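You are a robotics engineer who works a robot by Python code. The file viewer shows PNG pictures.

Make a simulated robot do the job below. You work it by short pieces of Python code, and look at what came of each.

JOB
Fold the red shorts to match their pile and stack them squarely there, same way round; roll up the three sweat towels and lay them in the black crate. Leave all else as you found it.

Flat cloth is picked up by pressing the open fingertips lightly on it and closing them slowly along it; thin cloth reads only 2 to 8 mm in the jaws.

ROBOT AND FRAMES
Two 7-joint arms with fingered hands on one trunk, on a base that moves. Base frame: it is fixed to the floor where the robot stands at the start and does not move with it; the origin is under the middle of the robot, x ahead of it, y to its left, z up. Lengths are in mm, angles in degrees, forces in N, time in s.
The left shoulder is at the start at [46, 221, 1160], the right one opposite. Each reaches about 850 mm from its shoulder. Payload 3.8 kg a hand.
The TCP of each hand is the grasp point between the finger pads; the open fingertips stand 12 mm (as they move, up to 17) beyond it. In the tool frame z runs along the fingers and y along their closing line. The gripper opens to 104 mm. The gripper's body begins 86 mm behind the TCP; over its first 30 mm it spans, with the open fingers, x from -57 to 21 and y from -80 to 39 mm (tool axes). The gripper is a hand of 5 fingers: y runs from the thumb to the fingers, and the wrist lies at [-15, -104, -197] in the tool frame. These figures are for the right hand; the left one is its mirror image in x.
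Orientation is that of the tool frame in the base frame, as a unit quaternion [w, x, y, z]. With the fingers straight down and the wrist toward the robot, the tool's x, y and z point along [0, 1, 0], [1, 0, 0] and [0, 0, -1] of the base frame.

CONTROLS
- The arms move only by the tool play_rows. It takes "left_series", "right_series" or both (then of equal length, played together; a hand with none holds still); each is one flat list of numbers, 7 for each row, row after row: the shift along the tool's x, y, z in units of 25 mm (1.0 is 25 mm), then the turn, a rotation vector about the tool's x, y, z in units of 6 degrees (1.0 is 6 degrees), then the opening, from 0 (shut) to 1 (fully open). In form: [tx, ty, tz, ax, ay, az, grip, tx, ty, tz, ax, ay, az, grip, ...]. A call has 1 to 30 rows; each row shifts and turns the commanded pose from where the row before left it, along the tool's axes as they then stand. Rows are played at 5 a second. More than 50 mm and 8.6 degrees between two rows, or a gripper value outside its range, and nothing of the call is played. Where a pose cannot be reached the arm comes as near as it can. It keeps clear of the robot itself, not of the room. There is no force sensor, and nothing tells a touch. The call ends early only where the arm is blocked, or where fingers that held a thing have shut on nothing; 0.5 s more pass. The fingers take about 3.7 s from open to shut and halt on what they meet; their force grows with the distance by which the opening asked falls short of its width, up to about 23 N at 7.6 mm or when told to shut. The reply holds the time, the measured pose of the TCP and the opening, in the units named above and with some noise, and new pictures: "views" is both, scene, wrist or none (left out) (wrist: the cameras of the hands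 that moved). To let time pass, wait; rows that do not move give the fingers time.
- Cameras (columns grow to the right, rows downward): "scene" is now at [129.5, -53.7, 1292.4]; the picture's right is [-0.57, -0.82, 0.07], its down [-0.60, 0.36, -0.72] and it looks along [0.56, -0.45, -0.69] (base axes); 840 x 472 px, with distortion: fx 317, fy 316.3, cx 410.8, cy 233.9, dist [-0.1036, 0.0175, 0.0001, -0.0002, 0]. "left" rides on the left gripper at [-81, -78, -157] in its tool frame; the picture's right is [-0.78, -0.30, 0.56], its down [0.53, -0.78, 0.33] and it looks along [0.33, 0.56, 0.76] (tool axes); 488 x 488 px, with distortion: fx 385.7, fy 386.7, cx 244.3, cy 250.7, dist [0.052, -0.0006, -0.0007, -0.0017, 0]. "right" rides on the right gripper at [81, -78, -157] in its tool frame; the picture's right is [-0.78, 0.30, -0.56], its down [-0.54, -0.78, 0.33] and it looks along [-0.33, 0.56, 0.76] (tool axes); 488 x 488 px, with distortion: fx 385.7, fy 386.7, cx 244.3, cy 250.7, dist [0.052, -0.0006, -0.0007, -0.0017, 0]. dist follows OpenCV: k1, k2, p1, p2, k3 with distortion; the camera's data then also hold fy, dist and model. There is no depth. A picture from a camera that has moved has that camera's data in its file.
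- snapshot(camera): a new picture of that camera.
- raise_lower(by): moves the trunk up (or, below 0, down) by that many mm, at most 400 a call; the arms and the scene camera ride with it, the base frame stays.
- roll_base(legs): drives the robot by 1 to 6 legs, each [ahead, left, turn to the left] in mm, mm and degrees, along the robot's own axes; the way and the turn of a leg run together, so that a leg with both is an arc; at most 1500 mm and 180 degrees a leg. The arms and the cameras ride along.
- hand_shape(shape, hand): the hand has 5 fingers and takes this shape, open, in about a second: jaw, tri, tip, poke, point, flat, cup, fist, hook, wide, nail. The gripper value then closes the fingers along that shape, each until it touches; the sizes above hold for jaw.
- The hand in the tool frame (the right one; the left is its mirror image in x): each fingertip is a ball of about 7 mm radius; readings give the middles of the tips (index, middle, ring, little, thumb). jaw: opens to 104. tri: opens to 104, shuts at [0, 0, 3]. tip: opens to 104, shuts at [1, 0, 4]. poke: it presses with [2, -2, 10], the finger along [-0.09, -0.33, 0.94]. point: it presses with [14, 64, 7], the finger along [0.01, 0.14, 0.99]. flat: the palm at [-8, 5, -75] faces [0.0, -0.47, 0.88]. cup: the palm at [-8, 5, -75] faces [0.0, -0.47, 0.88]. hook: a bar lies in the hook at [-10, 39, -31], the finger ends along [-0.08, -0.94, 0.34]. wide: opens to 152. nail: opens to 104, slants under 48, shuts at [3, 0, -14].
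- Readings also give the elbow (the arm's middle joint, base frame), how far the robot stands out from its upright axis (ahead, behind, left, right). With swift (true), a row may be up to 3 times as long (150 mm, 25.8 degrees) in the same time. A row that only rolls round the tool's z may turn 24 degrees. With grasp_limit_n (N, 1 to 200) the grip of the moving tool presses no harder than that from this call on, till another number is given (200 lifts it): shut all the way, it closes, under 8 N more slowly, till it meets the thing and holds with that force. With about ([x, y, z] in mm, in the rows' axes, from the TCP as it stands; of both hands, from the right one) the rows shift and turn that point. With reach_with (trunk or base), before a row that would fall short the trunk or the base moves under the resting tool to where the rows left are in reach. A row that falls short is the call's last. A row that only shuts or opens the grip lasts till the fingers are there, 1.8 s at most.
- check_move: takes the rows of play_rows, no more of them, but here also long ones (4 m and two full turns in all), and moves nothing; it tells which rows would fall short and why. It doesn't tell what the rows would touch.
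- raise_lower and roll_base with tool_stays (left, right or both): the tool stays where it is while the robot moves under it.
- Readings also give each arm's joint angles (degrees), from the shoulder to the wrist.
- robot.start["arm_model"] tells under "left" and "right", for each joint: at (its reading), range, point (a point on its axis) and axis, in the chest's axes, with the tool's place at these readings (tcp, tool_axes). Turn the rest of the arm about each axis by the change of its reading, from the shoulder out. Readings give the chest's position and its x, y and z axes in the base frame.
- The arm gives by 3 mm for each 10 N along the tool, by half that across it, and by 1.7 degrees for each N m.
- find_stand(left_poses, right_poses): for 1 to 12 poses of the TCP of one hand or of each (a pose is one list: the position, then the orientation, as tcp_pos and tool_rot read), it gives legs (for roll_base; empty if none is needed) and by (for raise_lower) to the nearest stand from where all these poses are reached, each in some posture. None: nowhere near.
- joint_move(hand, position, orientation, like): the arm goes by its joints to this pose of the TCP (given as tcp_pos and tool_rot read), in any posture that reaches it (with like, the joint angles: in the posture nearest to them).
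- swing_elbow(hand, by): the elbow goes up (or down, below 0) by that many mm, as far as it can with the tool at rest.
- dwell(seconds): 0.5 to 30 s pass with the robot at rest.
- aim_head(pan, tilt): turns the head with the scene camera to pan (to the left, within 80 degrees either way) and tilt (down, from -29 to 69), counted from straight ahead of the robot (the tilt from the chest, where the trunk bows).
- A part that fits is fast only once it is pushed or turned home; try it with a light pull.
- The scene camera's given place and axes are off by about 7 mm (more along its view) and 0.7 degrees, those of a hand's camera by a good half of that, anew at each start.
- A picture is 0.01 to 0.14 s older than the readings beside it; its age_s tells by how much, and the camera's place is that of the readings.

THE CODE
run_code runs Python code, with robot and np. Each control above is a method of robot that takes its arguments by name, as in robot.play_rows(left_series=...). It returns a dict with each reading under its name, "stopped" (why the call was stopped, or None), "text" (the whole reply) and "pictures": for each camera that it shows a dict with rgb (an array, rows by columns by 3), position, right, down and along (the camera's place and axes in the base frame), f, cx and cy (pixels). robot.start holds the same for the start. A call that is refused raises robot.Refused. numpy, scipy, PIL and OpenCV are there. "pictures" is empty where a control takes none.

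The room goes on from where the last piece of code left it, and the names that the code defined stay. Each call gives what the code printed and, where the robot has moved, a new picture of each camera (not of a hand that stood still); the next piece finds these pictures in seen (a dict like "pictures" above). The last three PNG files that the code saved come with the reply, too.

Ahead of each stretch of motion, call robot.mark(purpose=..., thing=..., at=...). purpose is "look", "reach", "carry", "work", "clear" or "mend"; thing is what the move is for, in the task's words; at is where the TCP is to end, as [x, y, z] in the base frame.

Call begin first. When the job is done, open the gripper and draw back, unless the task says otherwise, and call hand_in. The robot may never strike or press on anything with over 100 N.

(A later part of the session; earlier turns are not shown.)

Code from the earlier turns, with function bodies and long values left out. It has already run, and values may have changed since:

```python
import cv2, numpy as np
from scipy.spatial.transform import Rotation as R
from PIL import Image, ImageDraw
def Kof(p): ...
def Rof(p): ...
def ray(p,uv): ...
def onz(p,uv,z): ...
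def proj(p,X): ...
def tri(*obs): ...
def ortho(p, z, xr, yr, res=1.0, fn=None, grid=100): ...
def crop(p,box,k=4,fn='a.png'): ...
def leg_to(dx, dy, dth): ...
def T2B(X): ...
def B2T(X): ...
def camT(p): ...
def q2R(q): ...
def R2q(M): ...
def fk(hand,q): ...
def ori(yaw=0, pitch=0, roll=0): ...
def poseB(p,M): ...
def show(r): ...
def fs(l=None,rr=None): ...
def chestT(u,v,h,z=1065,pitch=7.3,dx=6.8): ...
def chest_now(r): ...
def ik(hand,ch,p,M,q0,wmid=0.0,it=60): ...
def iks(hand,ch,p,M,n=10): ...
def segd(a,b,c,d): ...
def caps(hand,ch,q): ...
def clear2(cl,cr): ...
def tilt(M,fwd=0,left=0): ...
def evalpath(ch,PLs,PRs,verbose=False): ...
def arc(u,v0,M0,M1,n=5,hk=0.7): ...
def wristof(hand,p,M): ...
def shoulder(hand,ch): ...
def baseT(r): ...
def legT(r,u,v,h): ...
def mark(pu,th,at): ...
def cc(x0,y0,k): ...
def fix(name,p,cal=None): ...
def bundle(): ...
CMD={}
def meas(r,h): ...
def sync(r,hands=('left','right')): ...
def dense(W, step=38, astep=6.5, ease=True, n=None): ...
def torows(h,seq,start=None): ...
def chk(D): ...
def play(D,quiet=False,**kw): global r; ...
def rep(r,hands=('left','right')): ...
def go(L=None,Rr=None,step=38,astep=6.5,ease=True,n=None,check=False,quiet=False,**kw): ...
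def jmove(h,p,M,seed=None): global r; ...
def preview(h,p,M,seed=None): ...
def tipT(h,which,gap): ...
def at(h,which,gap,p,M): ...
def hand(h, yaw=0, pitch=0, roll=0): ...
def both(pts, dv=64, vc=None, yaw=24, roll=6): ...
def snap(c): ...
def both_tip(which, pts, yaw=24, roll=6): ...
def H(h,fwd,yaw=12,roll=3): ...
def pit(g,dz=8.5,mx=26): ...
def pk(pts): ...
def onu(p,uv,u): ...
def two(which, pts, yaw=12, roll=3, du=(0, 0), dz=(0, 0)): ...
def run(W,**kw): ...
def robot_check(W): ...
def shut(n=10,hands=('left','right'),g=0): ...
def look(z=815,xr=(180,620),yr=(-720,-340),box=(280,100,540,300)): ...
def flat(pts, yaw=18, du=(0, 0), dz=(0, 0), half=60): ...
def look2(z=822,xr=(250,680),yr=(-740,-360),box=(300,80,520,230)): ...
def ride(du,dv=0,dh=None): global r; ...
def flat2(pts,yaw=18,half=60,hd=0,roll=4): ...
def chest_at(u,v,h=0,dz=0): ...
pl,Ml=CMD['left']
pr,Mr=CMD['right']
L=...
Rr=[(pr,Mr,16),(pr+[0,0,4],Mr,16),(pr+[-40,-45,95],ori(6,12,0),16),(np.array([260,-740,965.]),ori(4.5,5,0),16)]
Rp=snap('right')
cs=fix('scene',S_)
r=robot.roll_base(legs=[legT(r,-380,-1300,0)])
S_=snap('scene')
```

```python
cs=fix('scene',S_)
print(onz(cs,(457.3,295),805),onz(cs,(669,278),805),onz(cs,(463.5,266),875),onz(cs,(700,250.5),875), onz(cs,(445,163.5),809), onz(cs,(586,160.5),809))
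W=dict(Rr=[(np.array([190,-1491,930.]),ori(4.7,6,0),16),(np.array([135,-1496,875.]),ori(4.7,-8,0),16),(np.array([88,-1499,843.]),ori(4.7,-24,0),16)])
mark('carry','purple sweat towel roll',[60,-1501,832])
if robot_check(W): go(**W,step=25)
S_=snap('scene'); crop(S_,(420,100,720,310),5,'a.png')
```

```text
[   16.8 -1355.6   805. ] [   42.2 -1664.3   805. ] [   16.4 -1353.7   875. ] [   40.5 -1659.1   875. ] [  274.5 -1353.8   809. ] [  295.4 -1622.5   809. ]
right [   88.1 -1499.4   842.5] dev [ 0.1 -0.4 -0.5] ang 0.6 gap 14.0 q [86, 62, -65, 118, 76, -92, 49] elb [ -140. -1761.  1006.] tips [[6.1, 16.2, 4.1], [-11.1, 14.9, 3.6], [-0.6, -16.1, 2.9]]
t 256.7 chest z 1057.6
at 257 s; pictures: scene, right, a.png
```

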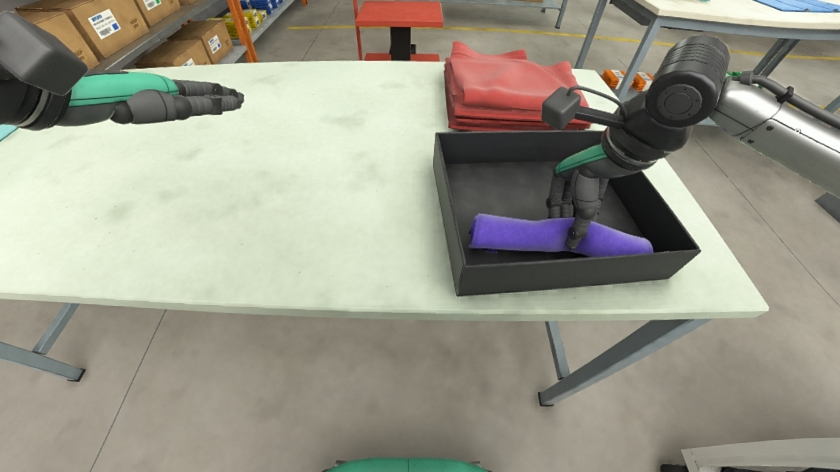

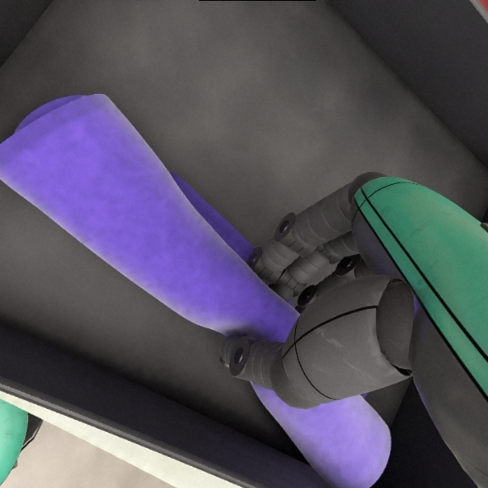

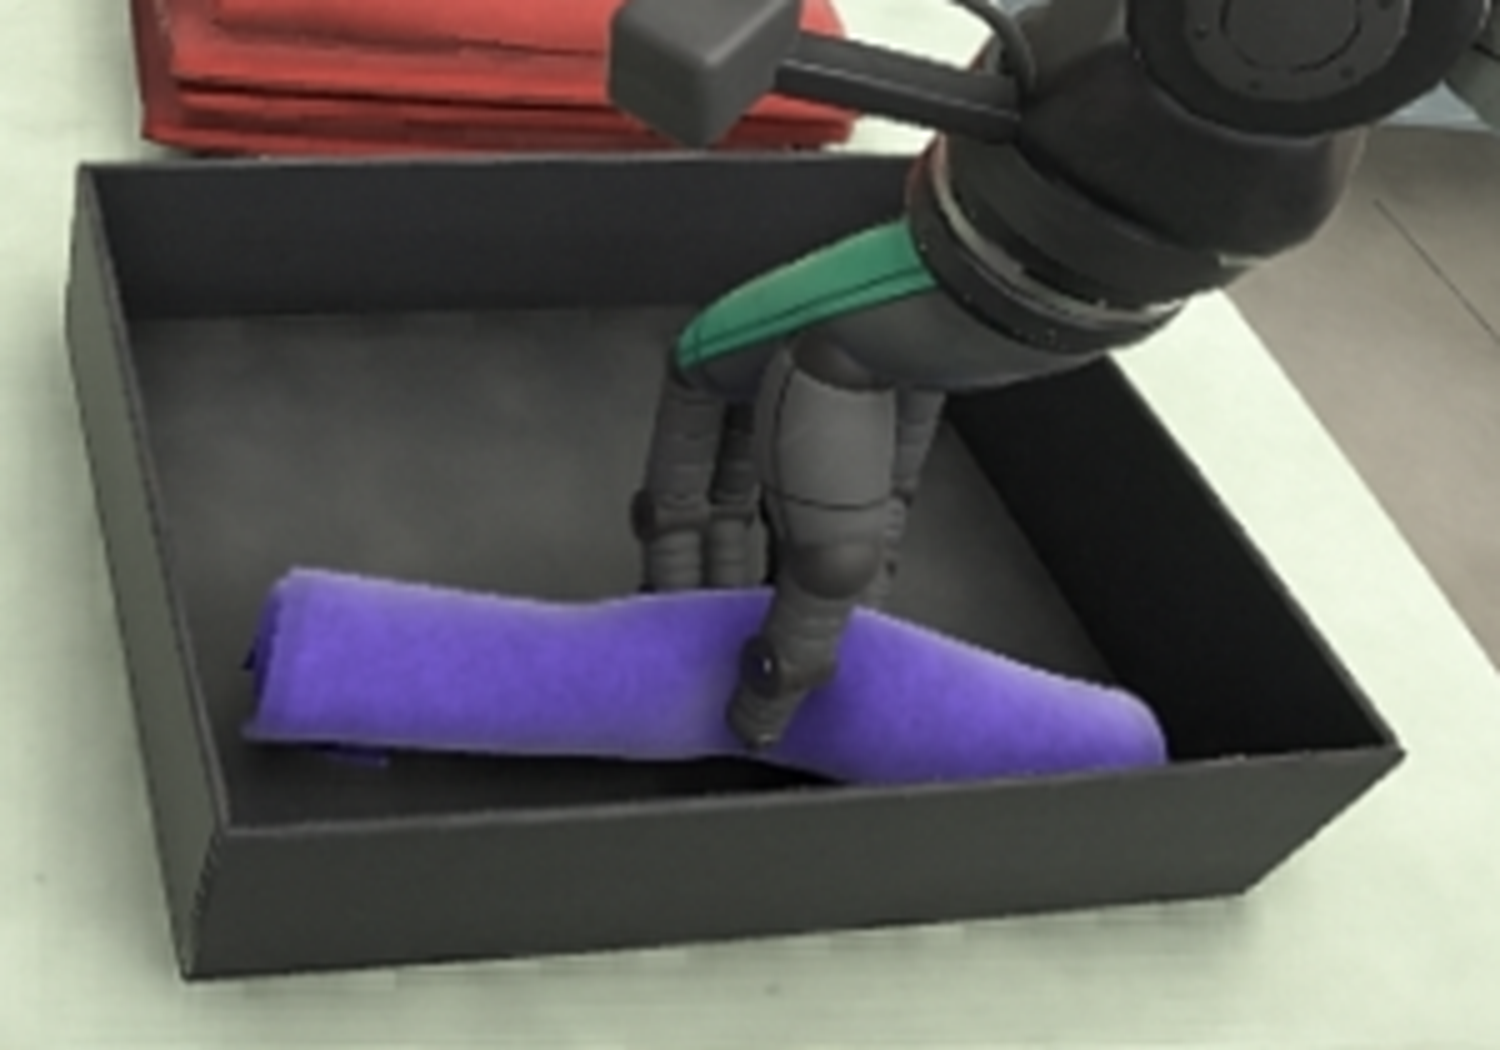

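```python
Rp=snap('right'); Image.fromarray(Rp['rgb']).resize((1220,1220),Image.LANCZOS).save('a.png')
a=ortho(fix('right',Rp),828,(0,250),(-1680,-1330),0.45,None,50); b=ortho(fix('scene',S_),828,(0,250),(-1680,-1330),0.45,None,50)
Image.fromarray(np.hstack([a,b])).save('b.png')
crop(S_,(455,200,545,270),14,'c.png')
```

```text
at 257 s; pictures: a.png, b.png, c.png
```

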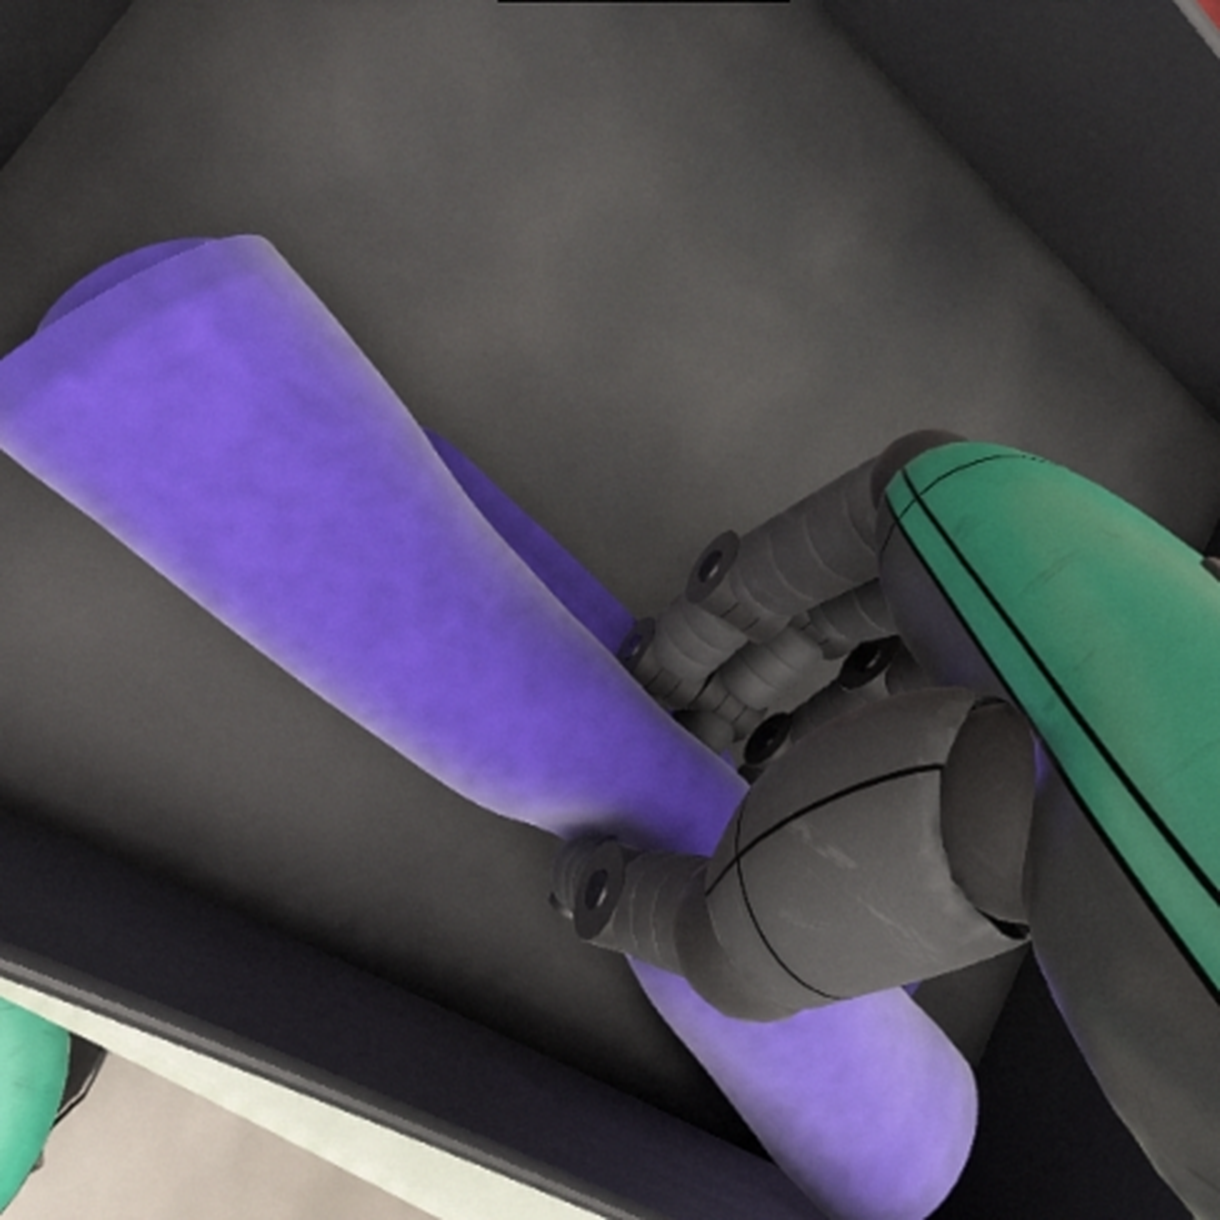

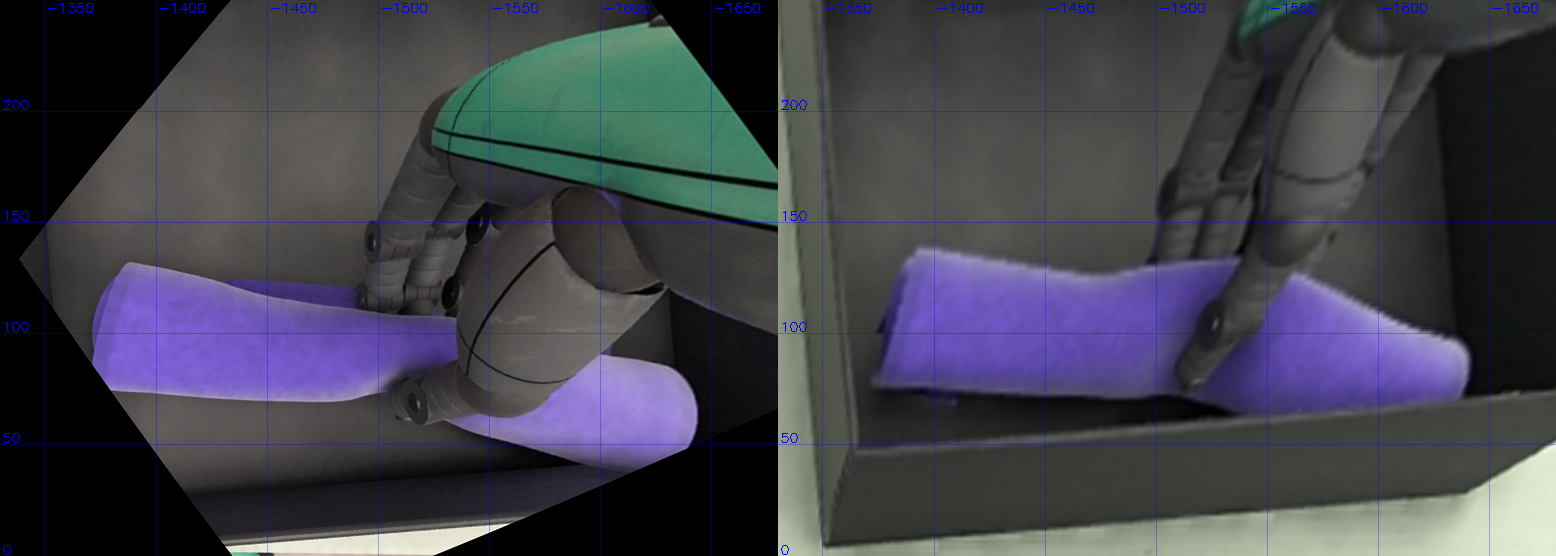

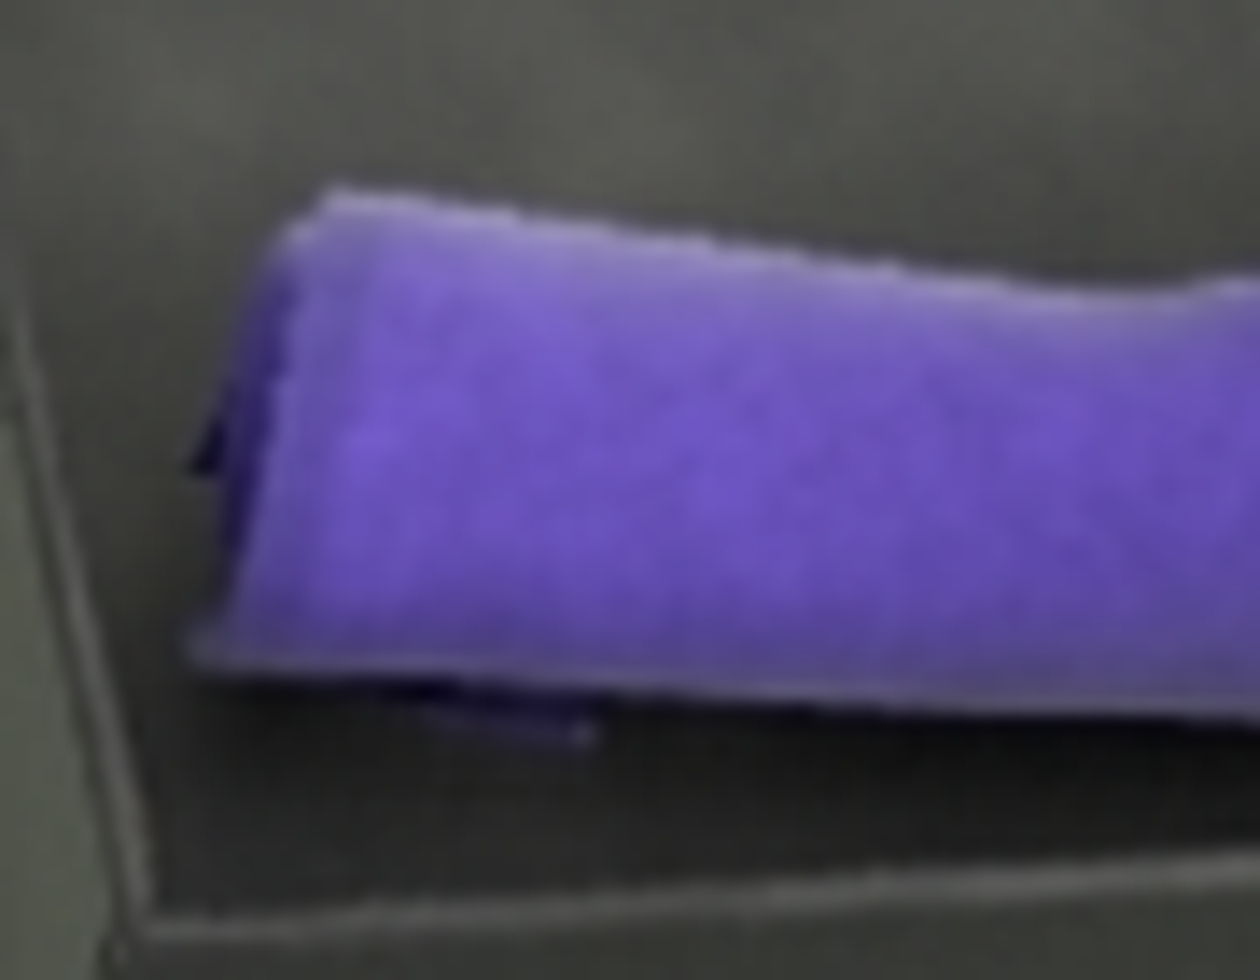

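```python
W=dict(Rr=[(np.array([72,-1500,840.]),ori(13,-31,0),16),(np.array([59,-1501,833.]),ori(18,-38,0),16)])
if robot_check(W): go(**W,step=12,astep=4)
S_=snap('scene'); crop(S_,(420,100,720,310),5,'a.png')
Rp=snap('right'); ortho(fix('right',Rp),828,(-20,230),(-1680,-1330),0.35,'b.png',50)
```

```text
right [   58.5 -1501.6   832.9] dev [-0.5 -0.6 -0.1] ang 0.2 gap 14.4 q [86, 57, -67, 112, 84, -101, 35] elb [ -119. -1744.   999.] tips [[6.1, 16.2, 4.1], [-11.1, 14.9, 3.6], [-0.6, -16.1, 2.9]]
t 258.7 chest z 1057.6
at 259 s; pictures: scene, right, a.png, b.png
```

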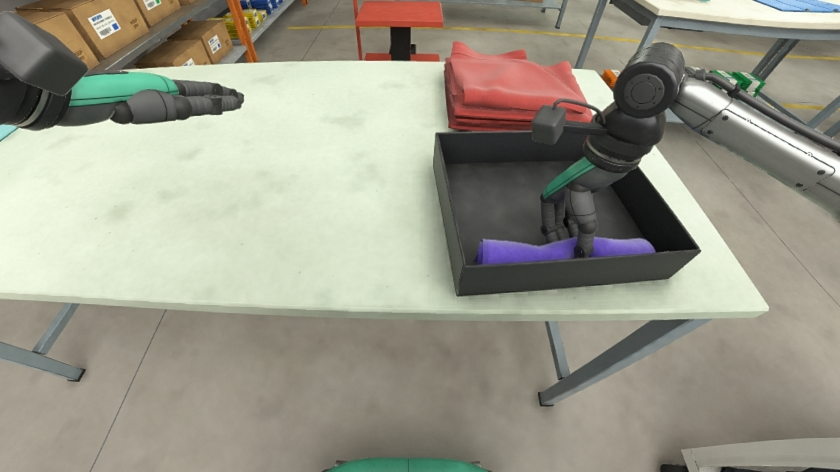

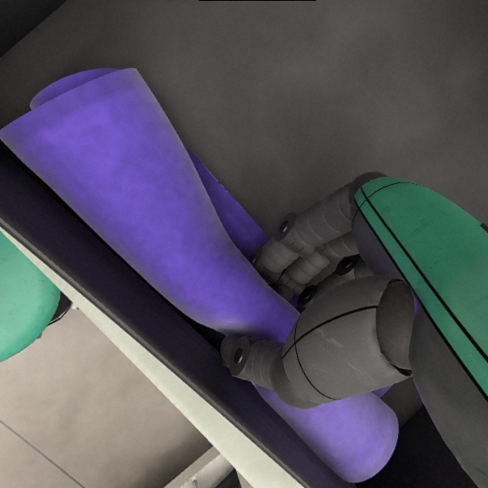

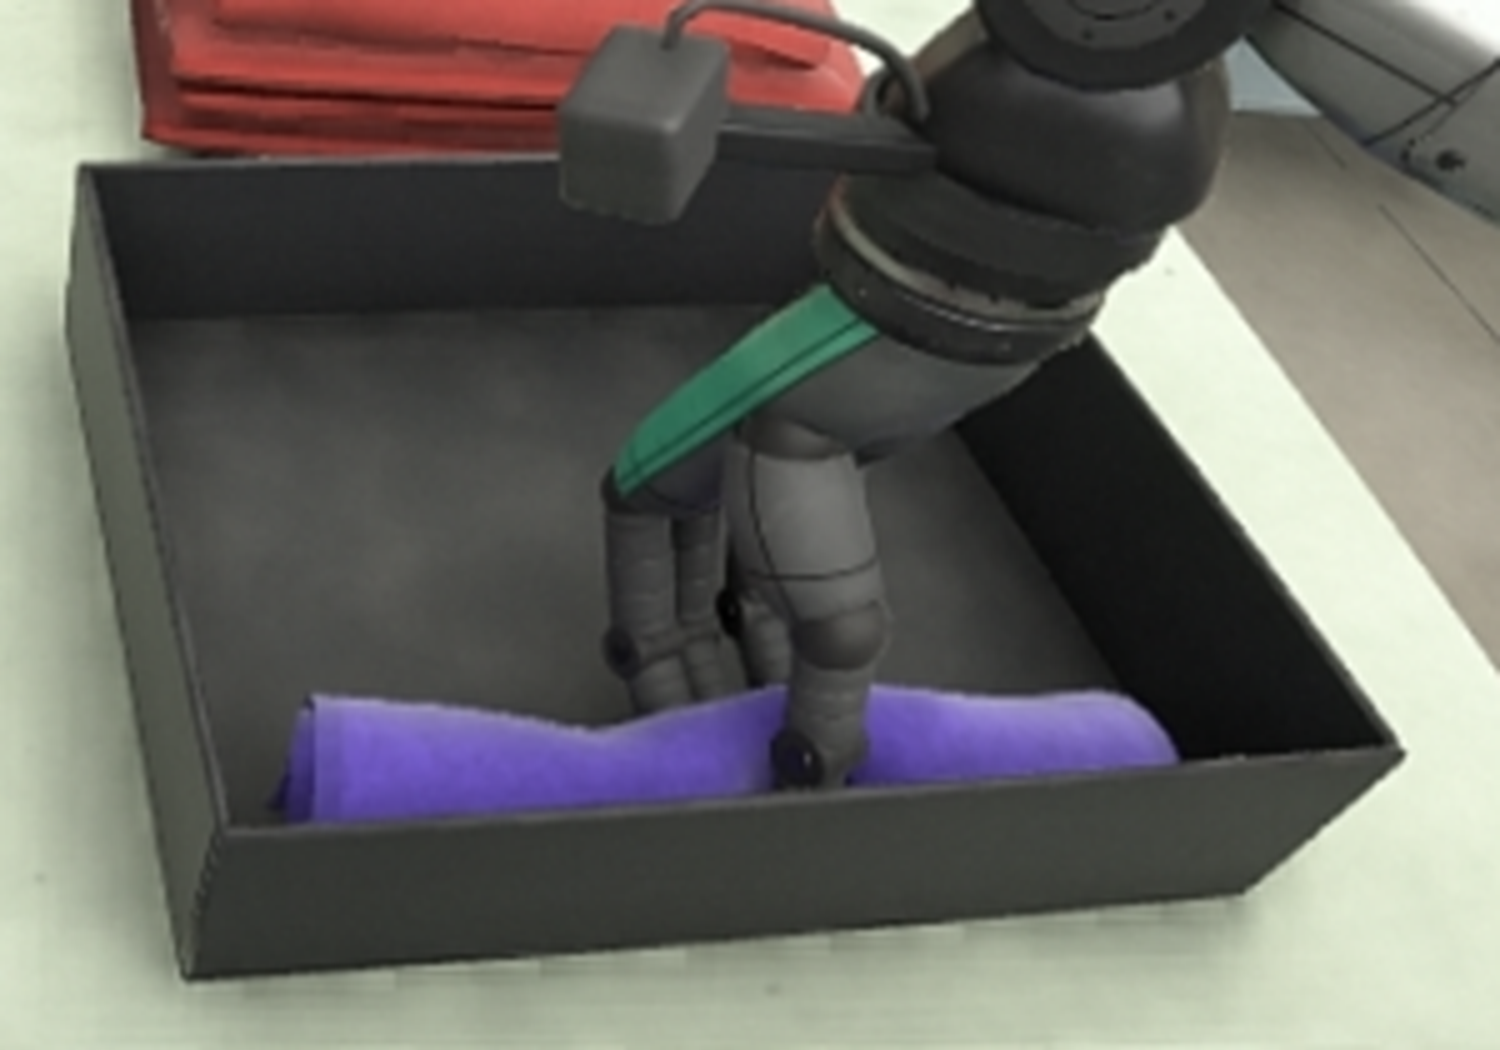

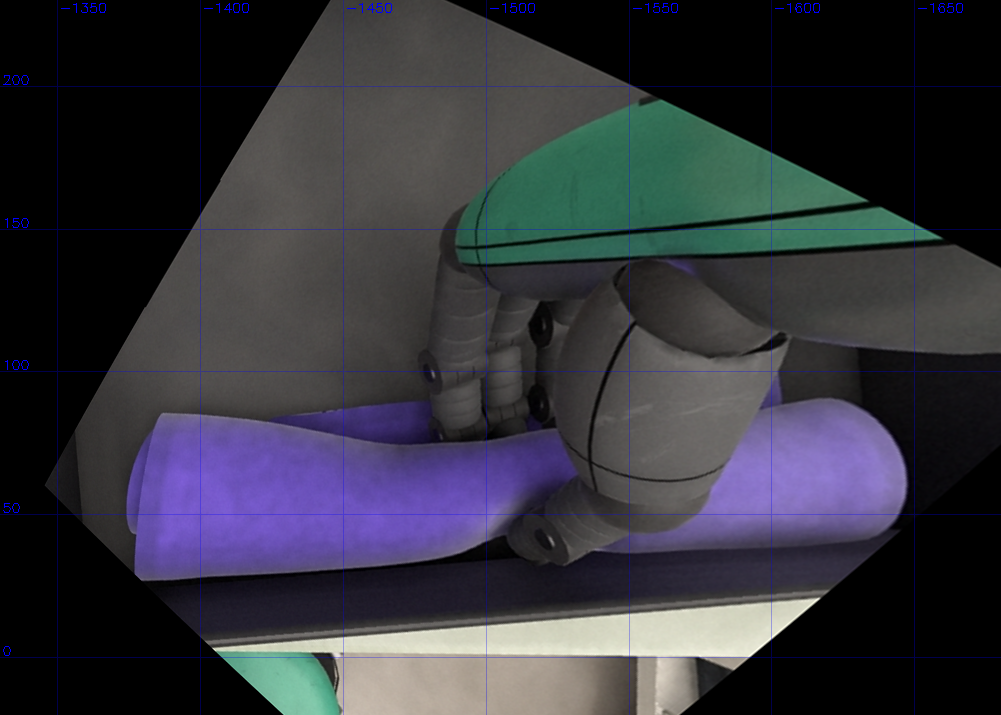

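```python
W=dict(Rr=[(np.array([72,-1498,843.]),ori(16,-38,0),48),(np.array([84,-1496,880.]),ori(14,-32,0),54),(np.array([100,-1480,950.]),H('right',-8),70)])
mark('clear','purple sweat towel roll',[100,-1480,950])
if robot_check(W): go(**W,step=28)
S_=snap('scene'); crop(S_,(420,100,720,310),5,'a.png')
Rp=snap('right'); ortho(fix('right',Rp),828,(-20,230),(-1680,-1330),0.35,'b.png',50)
```

```text
right [   99.7 -1480.9   949.5] dev [-0.3 -0.9 -0.5] ang 0.2 gap 68.0 q [92, 65, -55, 124, 80, -88, 45] elb [ -152. -1771.  1031.] tips [[6.1, 42.5, 3.9], [-11.2, 41.6, 2.7], [-1.5, -42.7, 2.5]]
t 261.8 chest z 1058.2
at 262 s; pictures: scene, right, a.png, b.png
```

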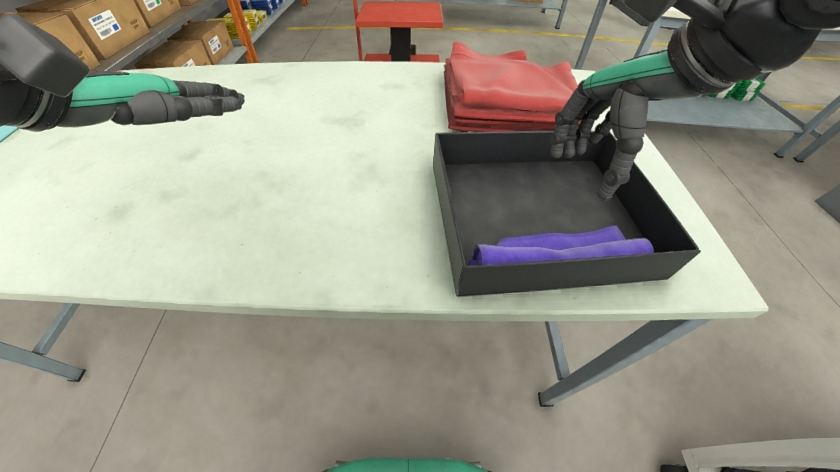

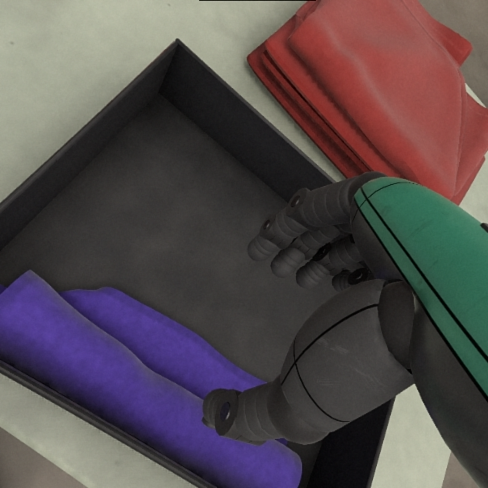

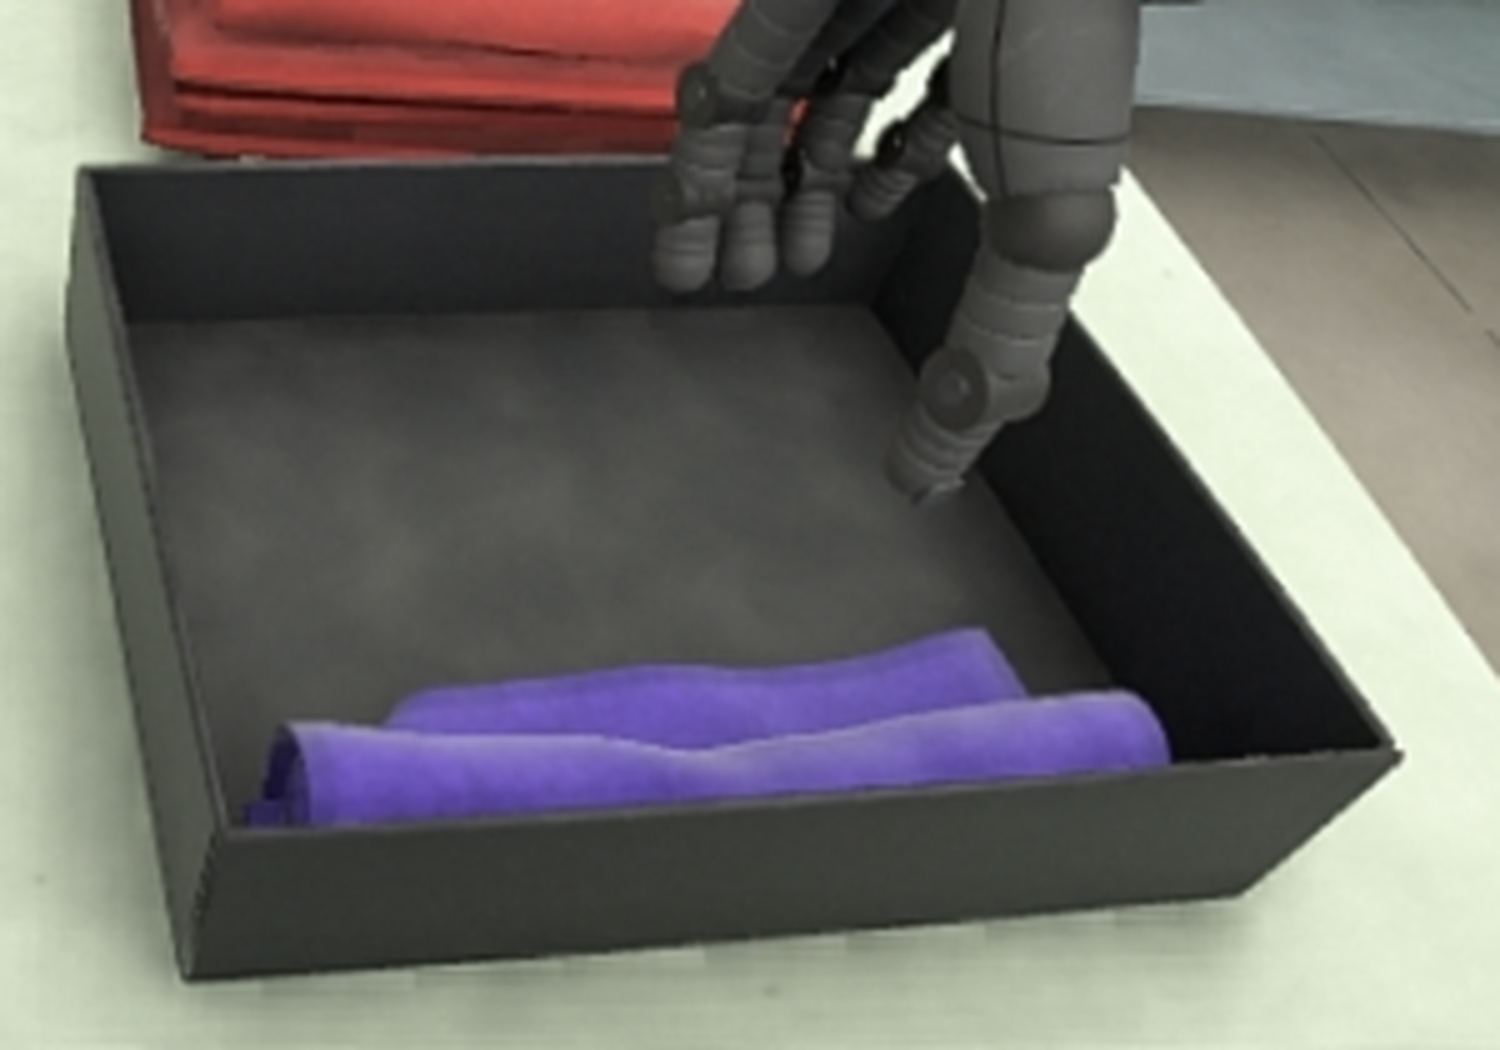

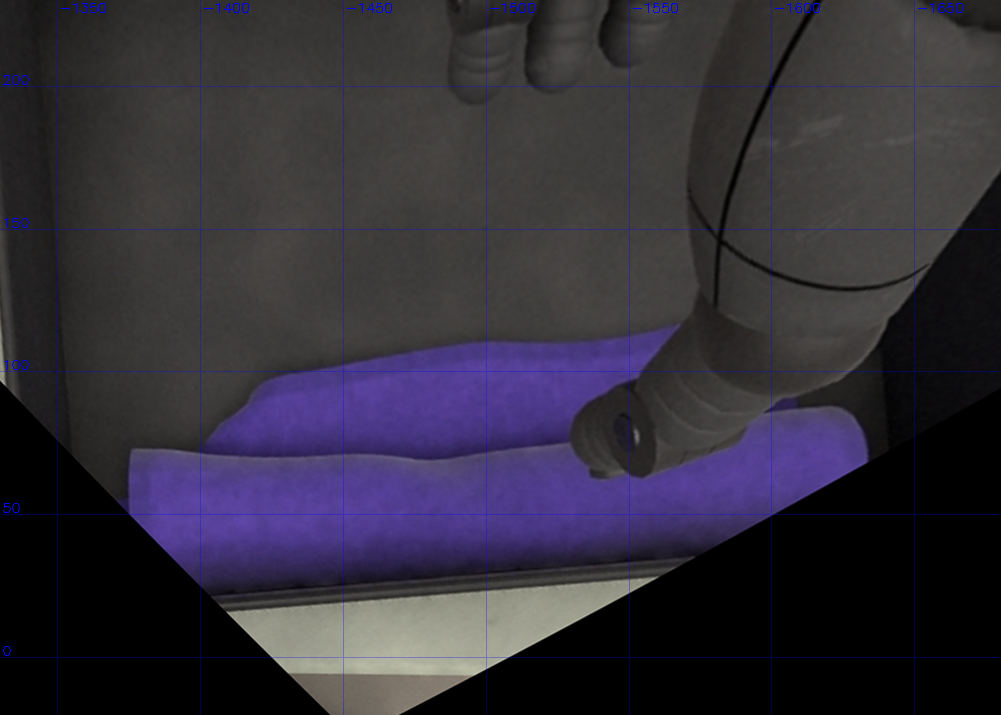

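```python
import time
A0=ortho(fix('right',Rp),811,(0,200),(-1660,-1340),0.4,None,50); B0=ortho(fix('scene',S_),811,(0,200),(-1660,-1340),0.4,None,50)
time.sleep(3)
Rp2=snap('right'); S2=snap('scene')
A1=ortho(fix('right',Rp2),811,(0,200),(-1660,-1340),0.4,None,50); B1=ortho(fix('scene',S2),811,(0,200),(-1660,-1340),0.4,None,50)
Image.fromarray(np.vstack([np.hstack([A0,B0]),np.hstack([A1,B1])])).save('a.png')
Image.fromarray(Rp2['rgb']).crop((0,230,340,488)).resize((1360,1032),Image.LANCZOS).save('b.png')
```

```text
at 262 s; pictures: a.png, b.png
```

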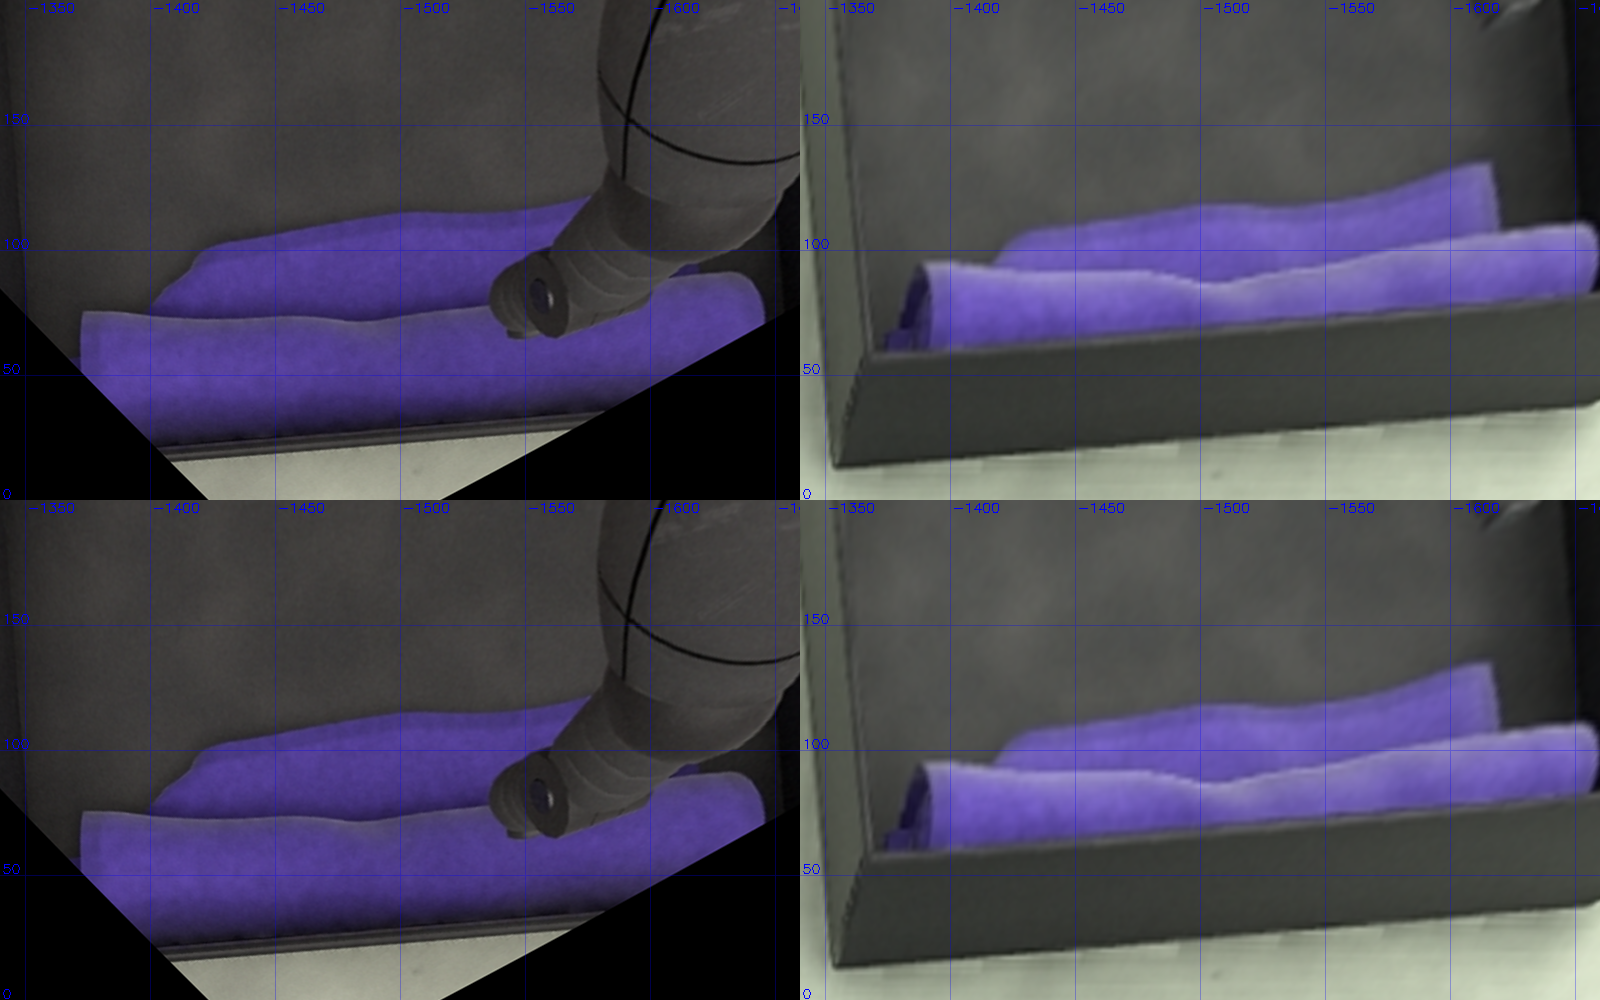

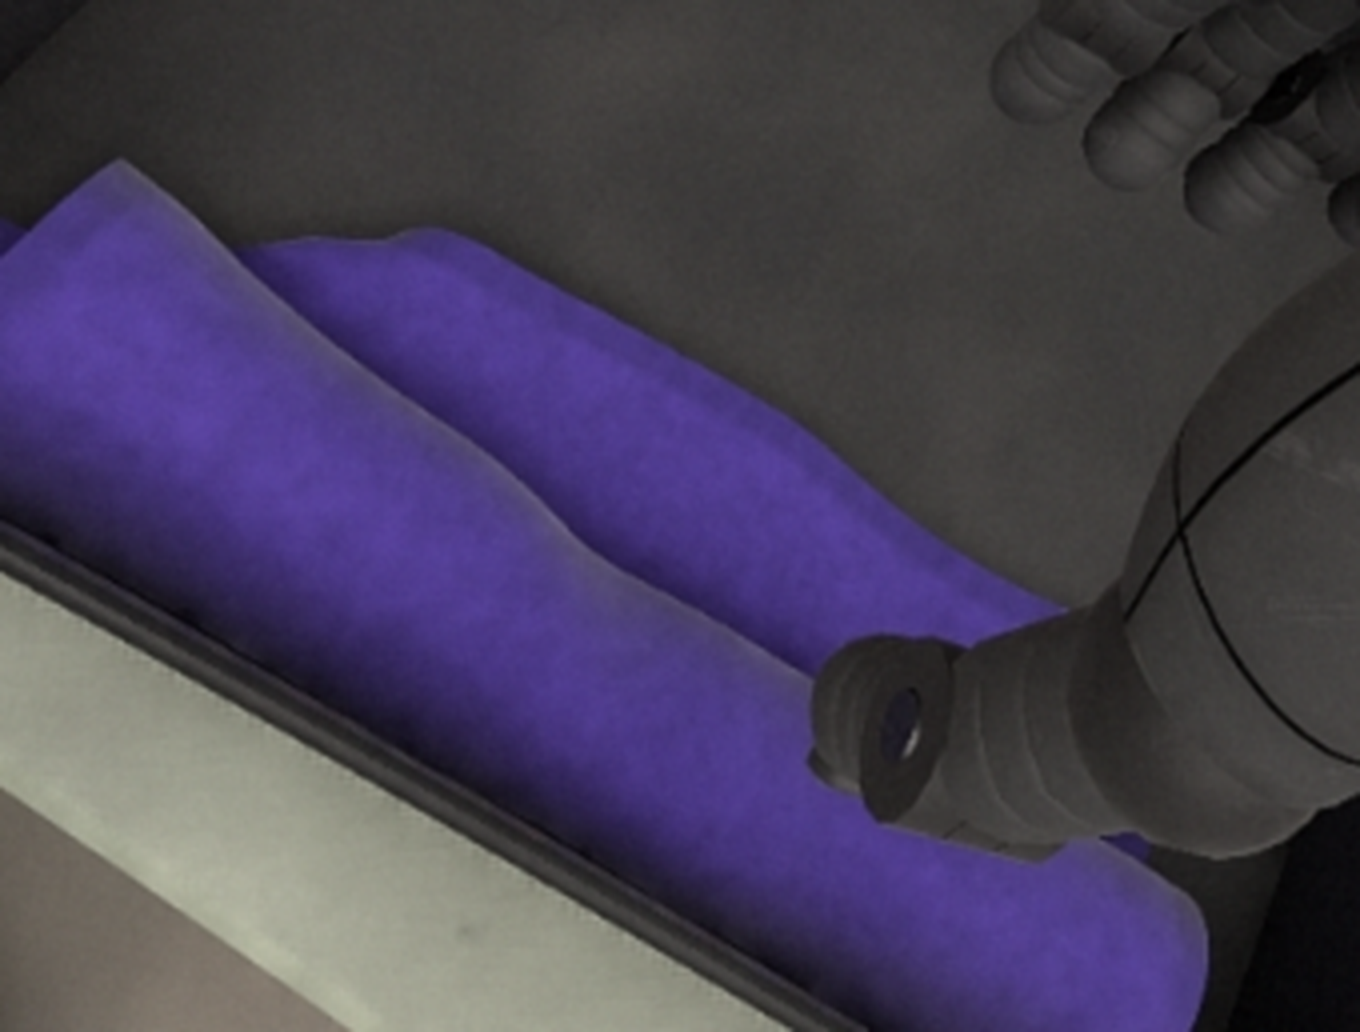

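```python
CA=np.radians(4.7); CD=np.array([np.cos(CA),np.sin(CA),0]); CL=np.array([-np.sin(CA),np.cos(CA),0]); C0=np.array([32.,-1506,0])
def cr(d,s,z): return C0+d*CD+s*CL+[0,0,z]
def fl(h,d,s,z,al,roll=0,yaw=0):
    sg=1 if h=='left' else -1
    M0=ori(4.7+yaw,28-al); ax=M0@np.array([0,.88,.47]); M=R.from_rotvec(np.radians(roll)*ax/np.linalg.norm(ax)).as_matrix()@M0
    return (cr(d,s,z)-M@np.array([11.*sg,106,-18.5]),M,104)
P=[(34,885,64,0),(26,842,67,0),(39,839.5,62,0),(51,835,55,2),(82,822.5,45,6),(120,817.5,33,9),(150,817,27,9),(178,817,22.5,9)]
Wk=[fl('right',d,-18,z,al,ro) for d,z,al,ro in P]
for w in Wk: print(w[0].round(), 'thumb',(w[0]+w[1]@[41,58,-46.6]).round(),'cmc',(w[0]+w[1]@[15,-35,-90]).round(),'cam',(w[0]+w[1]@[81,-78,-157]).round())
go(Rr=Wk,check=True)
q=np.array(r['right_joint angles'])
for w in Wk:
    q,e,el,wr=ik('right',chest_now(r),w[0],w[1],q,0.1); print(q.round(),round(e,1),el.round())
```

```text
[  -30. -1518.   932.] thumb [   41. -1471.   936.] cmc [   -7. -1501.  1026.] cam [   -7. -1435.  1105.]
[  -35. -1519.   894.] thumb [   36. -1472.   894.] cmc [   -7. -1501.   986.] cam [   -4. -1435.  1065.]
[  -26. -1518.   883.] thumb [   44. -1471.   890.] cmc [   -6. -1501.   978.] cam [  -10. -1435.  1057.]
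[  -19. -1515.   867.] thumb [   52. -1470.   883.] cmc [  -10. -1501.   963.] cam [  -21. -1437.  1044.]
[    8. -1508.   837.] thumb [   77. -1469.   867.] cmc [    1. -1500.   934.] cam [  -20. -1440.  1015.]
[   46. -1502.   810.] thumb [  108. -1467.   856.] cmc [   19. -1499.   904.] cam [  -17. -1442.   983.]
[   77. -1499.   799.] thumb [  134. -1464.   851.] cmc [   41. -1497.   890.] cam [   -3. -1441.   965.]
[  107. -1497.   791.] thumb [  159. -1462.   848.] cmc [   64. -1495.   878.] cam [   13. -1440.   950.]
check 16 rows: every row is in reach
right fingertips at the last pose, as now bent (base frame): [[1080.0, -1548.0, 791.0], [1086.0, -1564.0, 790.0], [1094.0, -1579.0, 789.0], [1101.0, -1594.0, 801.0], [1005.0, -1588.0, 784.0]]
[ 102.   72.  -66.  130.  102. -106.   55.] 0.0 [ -180. -1785.  1053.]
[  97.   73.  -69.  131.   99. -103.   54.] 0.0 [ -185. -1787.  1043.]
[ 94.  75. -67. 134.  94. -99.  54.] 0.0 [ -193. -1790.  1040.]
[ 87.  79. -62. 138.  87. -92.  55.] 0.0 [ -213. -1797.  1036.]
[ 75.  82. -58. 141.  75. -80.  59.] 0.0 [ -231. -1801.  1030.]
[ 63.  84. -55. 142.  57. -67.  65.] 0.0 [ -242. -1803.  1023.]
[ 55.  80. -51. 139.  47. -63.  66.] 0.0 [ -235. -1799.  1005.]
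[ 50.  76. -48. 135.  40. -61.  66.] 0.0 [ -226. -1793.   984.]
at 262 s; pictures: scene
```

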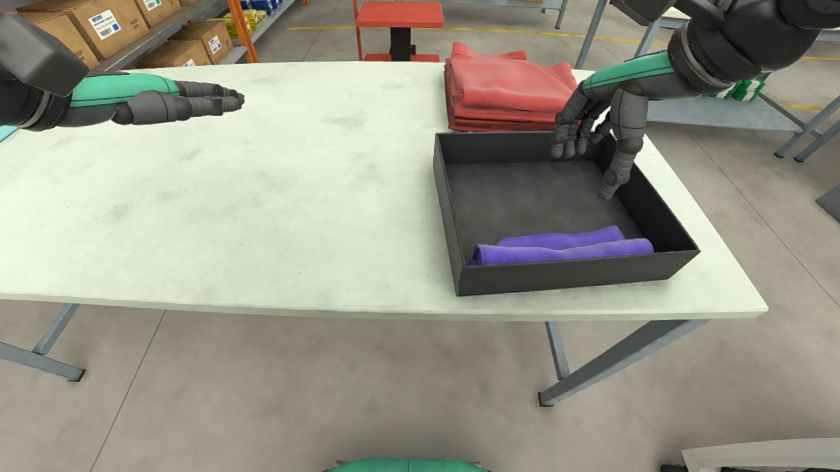

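```python
S2=snap('scene'); Lp=snap('left'); crop(S2,(0,40,260,160),6,'a.png'); crop(Lp,(0,90,280,488),3,'b.png')
```

```text
at 262 s; pictures: a.png, b.png
```

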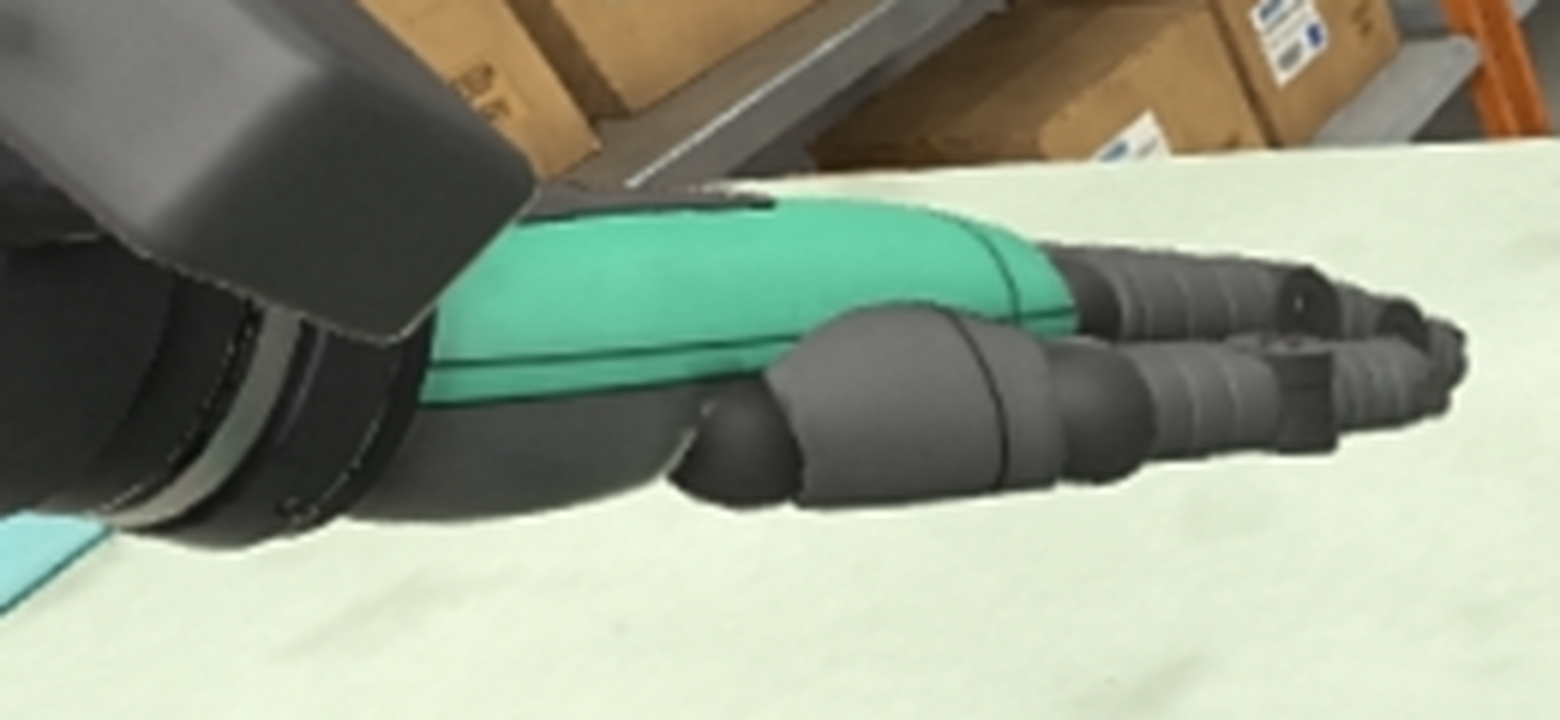

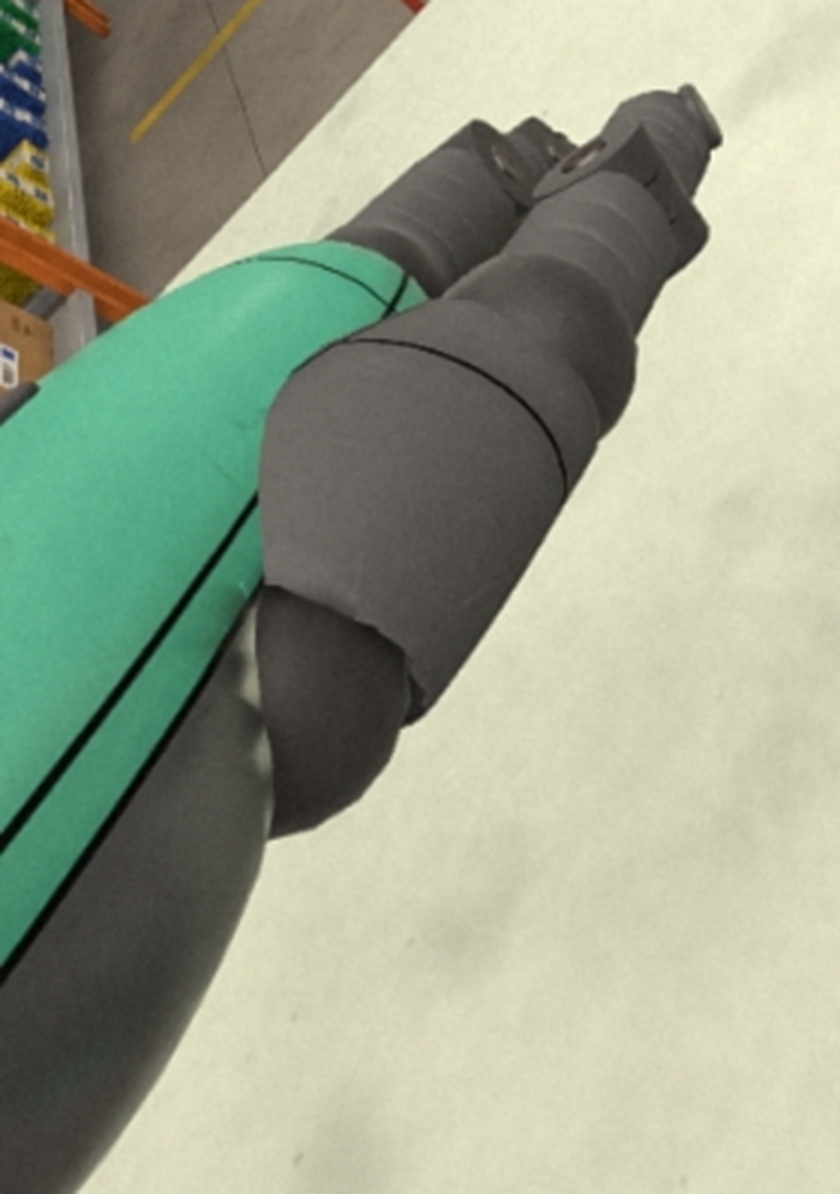

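```python
cs=fix('scene',S2); cl=fix('left',Lp); fa=cc(0,40,6); fb=cc(0,90,3)
pl,Ml=meas(r,'left'); nn=np.array([0,-.47,.88]); aa=np.array([0,.88,.47]); tp=np.array([11,106,-18.5])
for nm,a,b,rad in [('cmc',(745,440),(275,705),66),('mcp',(1090,412),(540,355),70),('tip',(1420,385),(660,140),40)]:
    X,e=tri((cs,fa(*a)),(cl,fb(*b))); t=Ml.T@(X-pl); dist=np.linalg.norm(X-cs['position'])
    ang=np.arccos(ray(cs,fa(*a))[0]@ray(cs,fa(a[0],a[1]+rad))[0])
    print(nm,t.round(),e,'s',round(-(t-tp)@aa),'n',round((t-tp)@nn,1),'rad',round(dist*ang,1))
# heel silhouette, assumed at several x
o=Ml.T@(cs['position']-pl); print('cam in tool',o.round(),'n',(o-tp)@nn)
for a in [(650,487),(550,510),(450,520),(350,517),(220,548)]:
    d=Ml.T@ray(cs,fa(*a))[0]
    print(a,[(x,round(-(o+d*(x-o[0])/d[0]-tp)@aa),round((o+d*(x-o[0])/d[0]-tp)@nn)) for x in (-10,0,10,20)])
```

```text
cmc [ -6. -23. -95.] [0.1, 0.1] s 150 n -7.1 rad 9.2
mcp [-30.  11. -76.] [0.0, 0.0] s 111 n -6.4 rad 10.6
tip [-41.  65. -45.] [0.3, 0.3] s 48 n -4.0 rad 7.0
cam in tool [-300. -185. -229.] n -48.879491473711184
(650, 487) [(-10, 167, -4), (0, 161, -2), (10, 154, 0), (20, 148, 1)]
(550, 510) [(-10, 181, -3), (0, 175, -1), (10, 169, 0), (20, 163, 2)]
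(450, 520) [(-10, 192, -4), (0, 187, -2), (10, 181, -1), (20, 176, 1)]
(350, 517) [(-10, 203, -6), (0, 197, -5), (10, 192, -3), (20, 187, -2)]
(220, 548) [(-10, 216, -5), (0, 211, -3), (10, 207, -2), (20, 202, 0)]
at 262 s; pictures: none, as the robot has not moved
```

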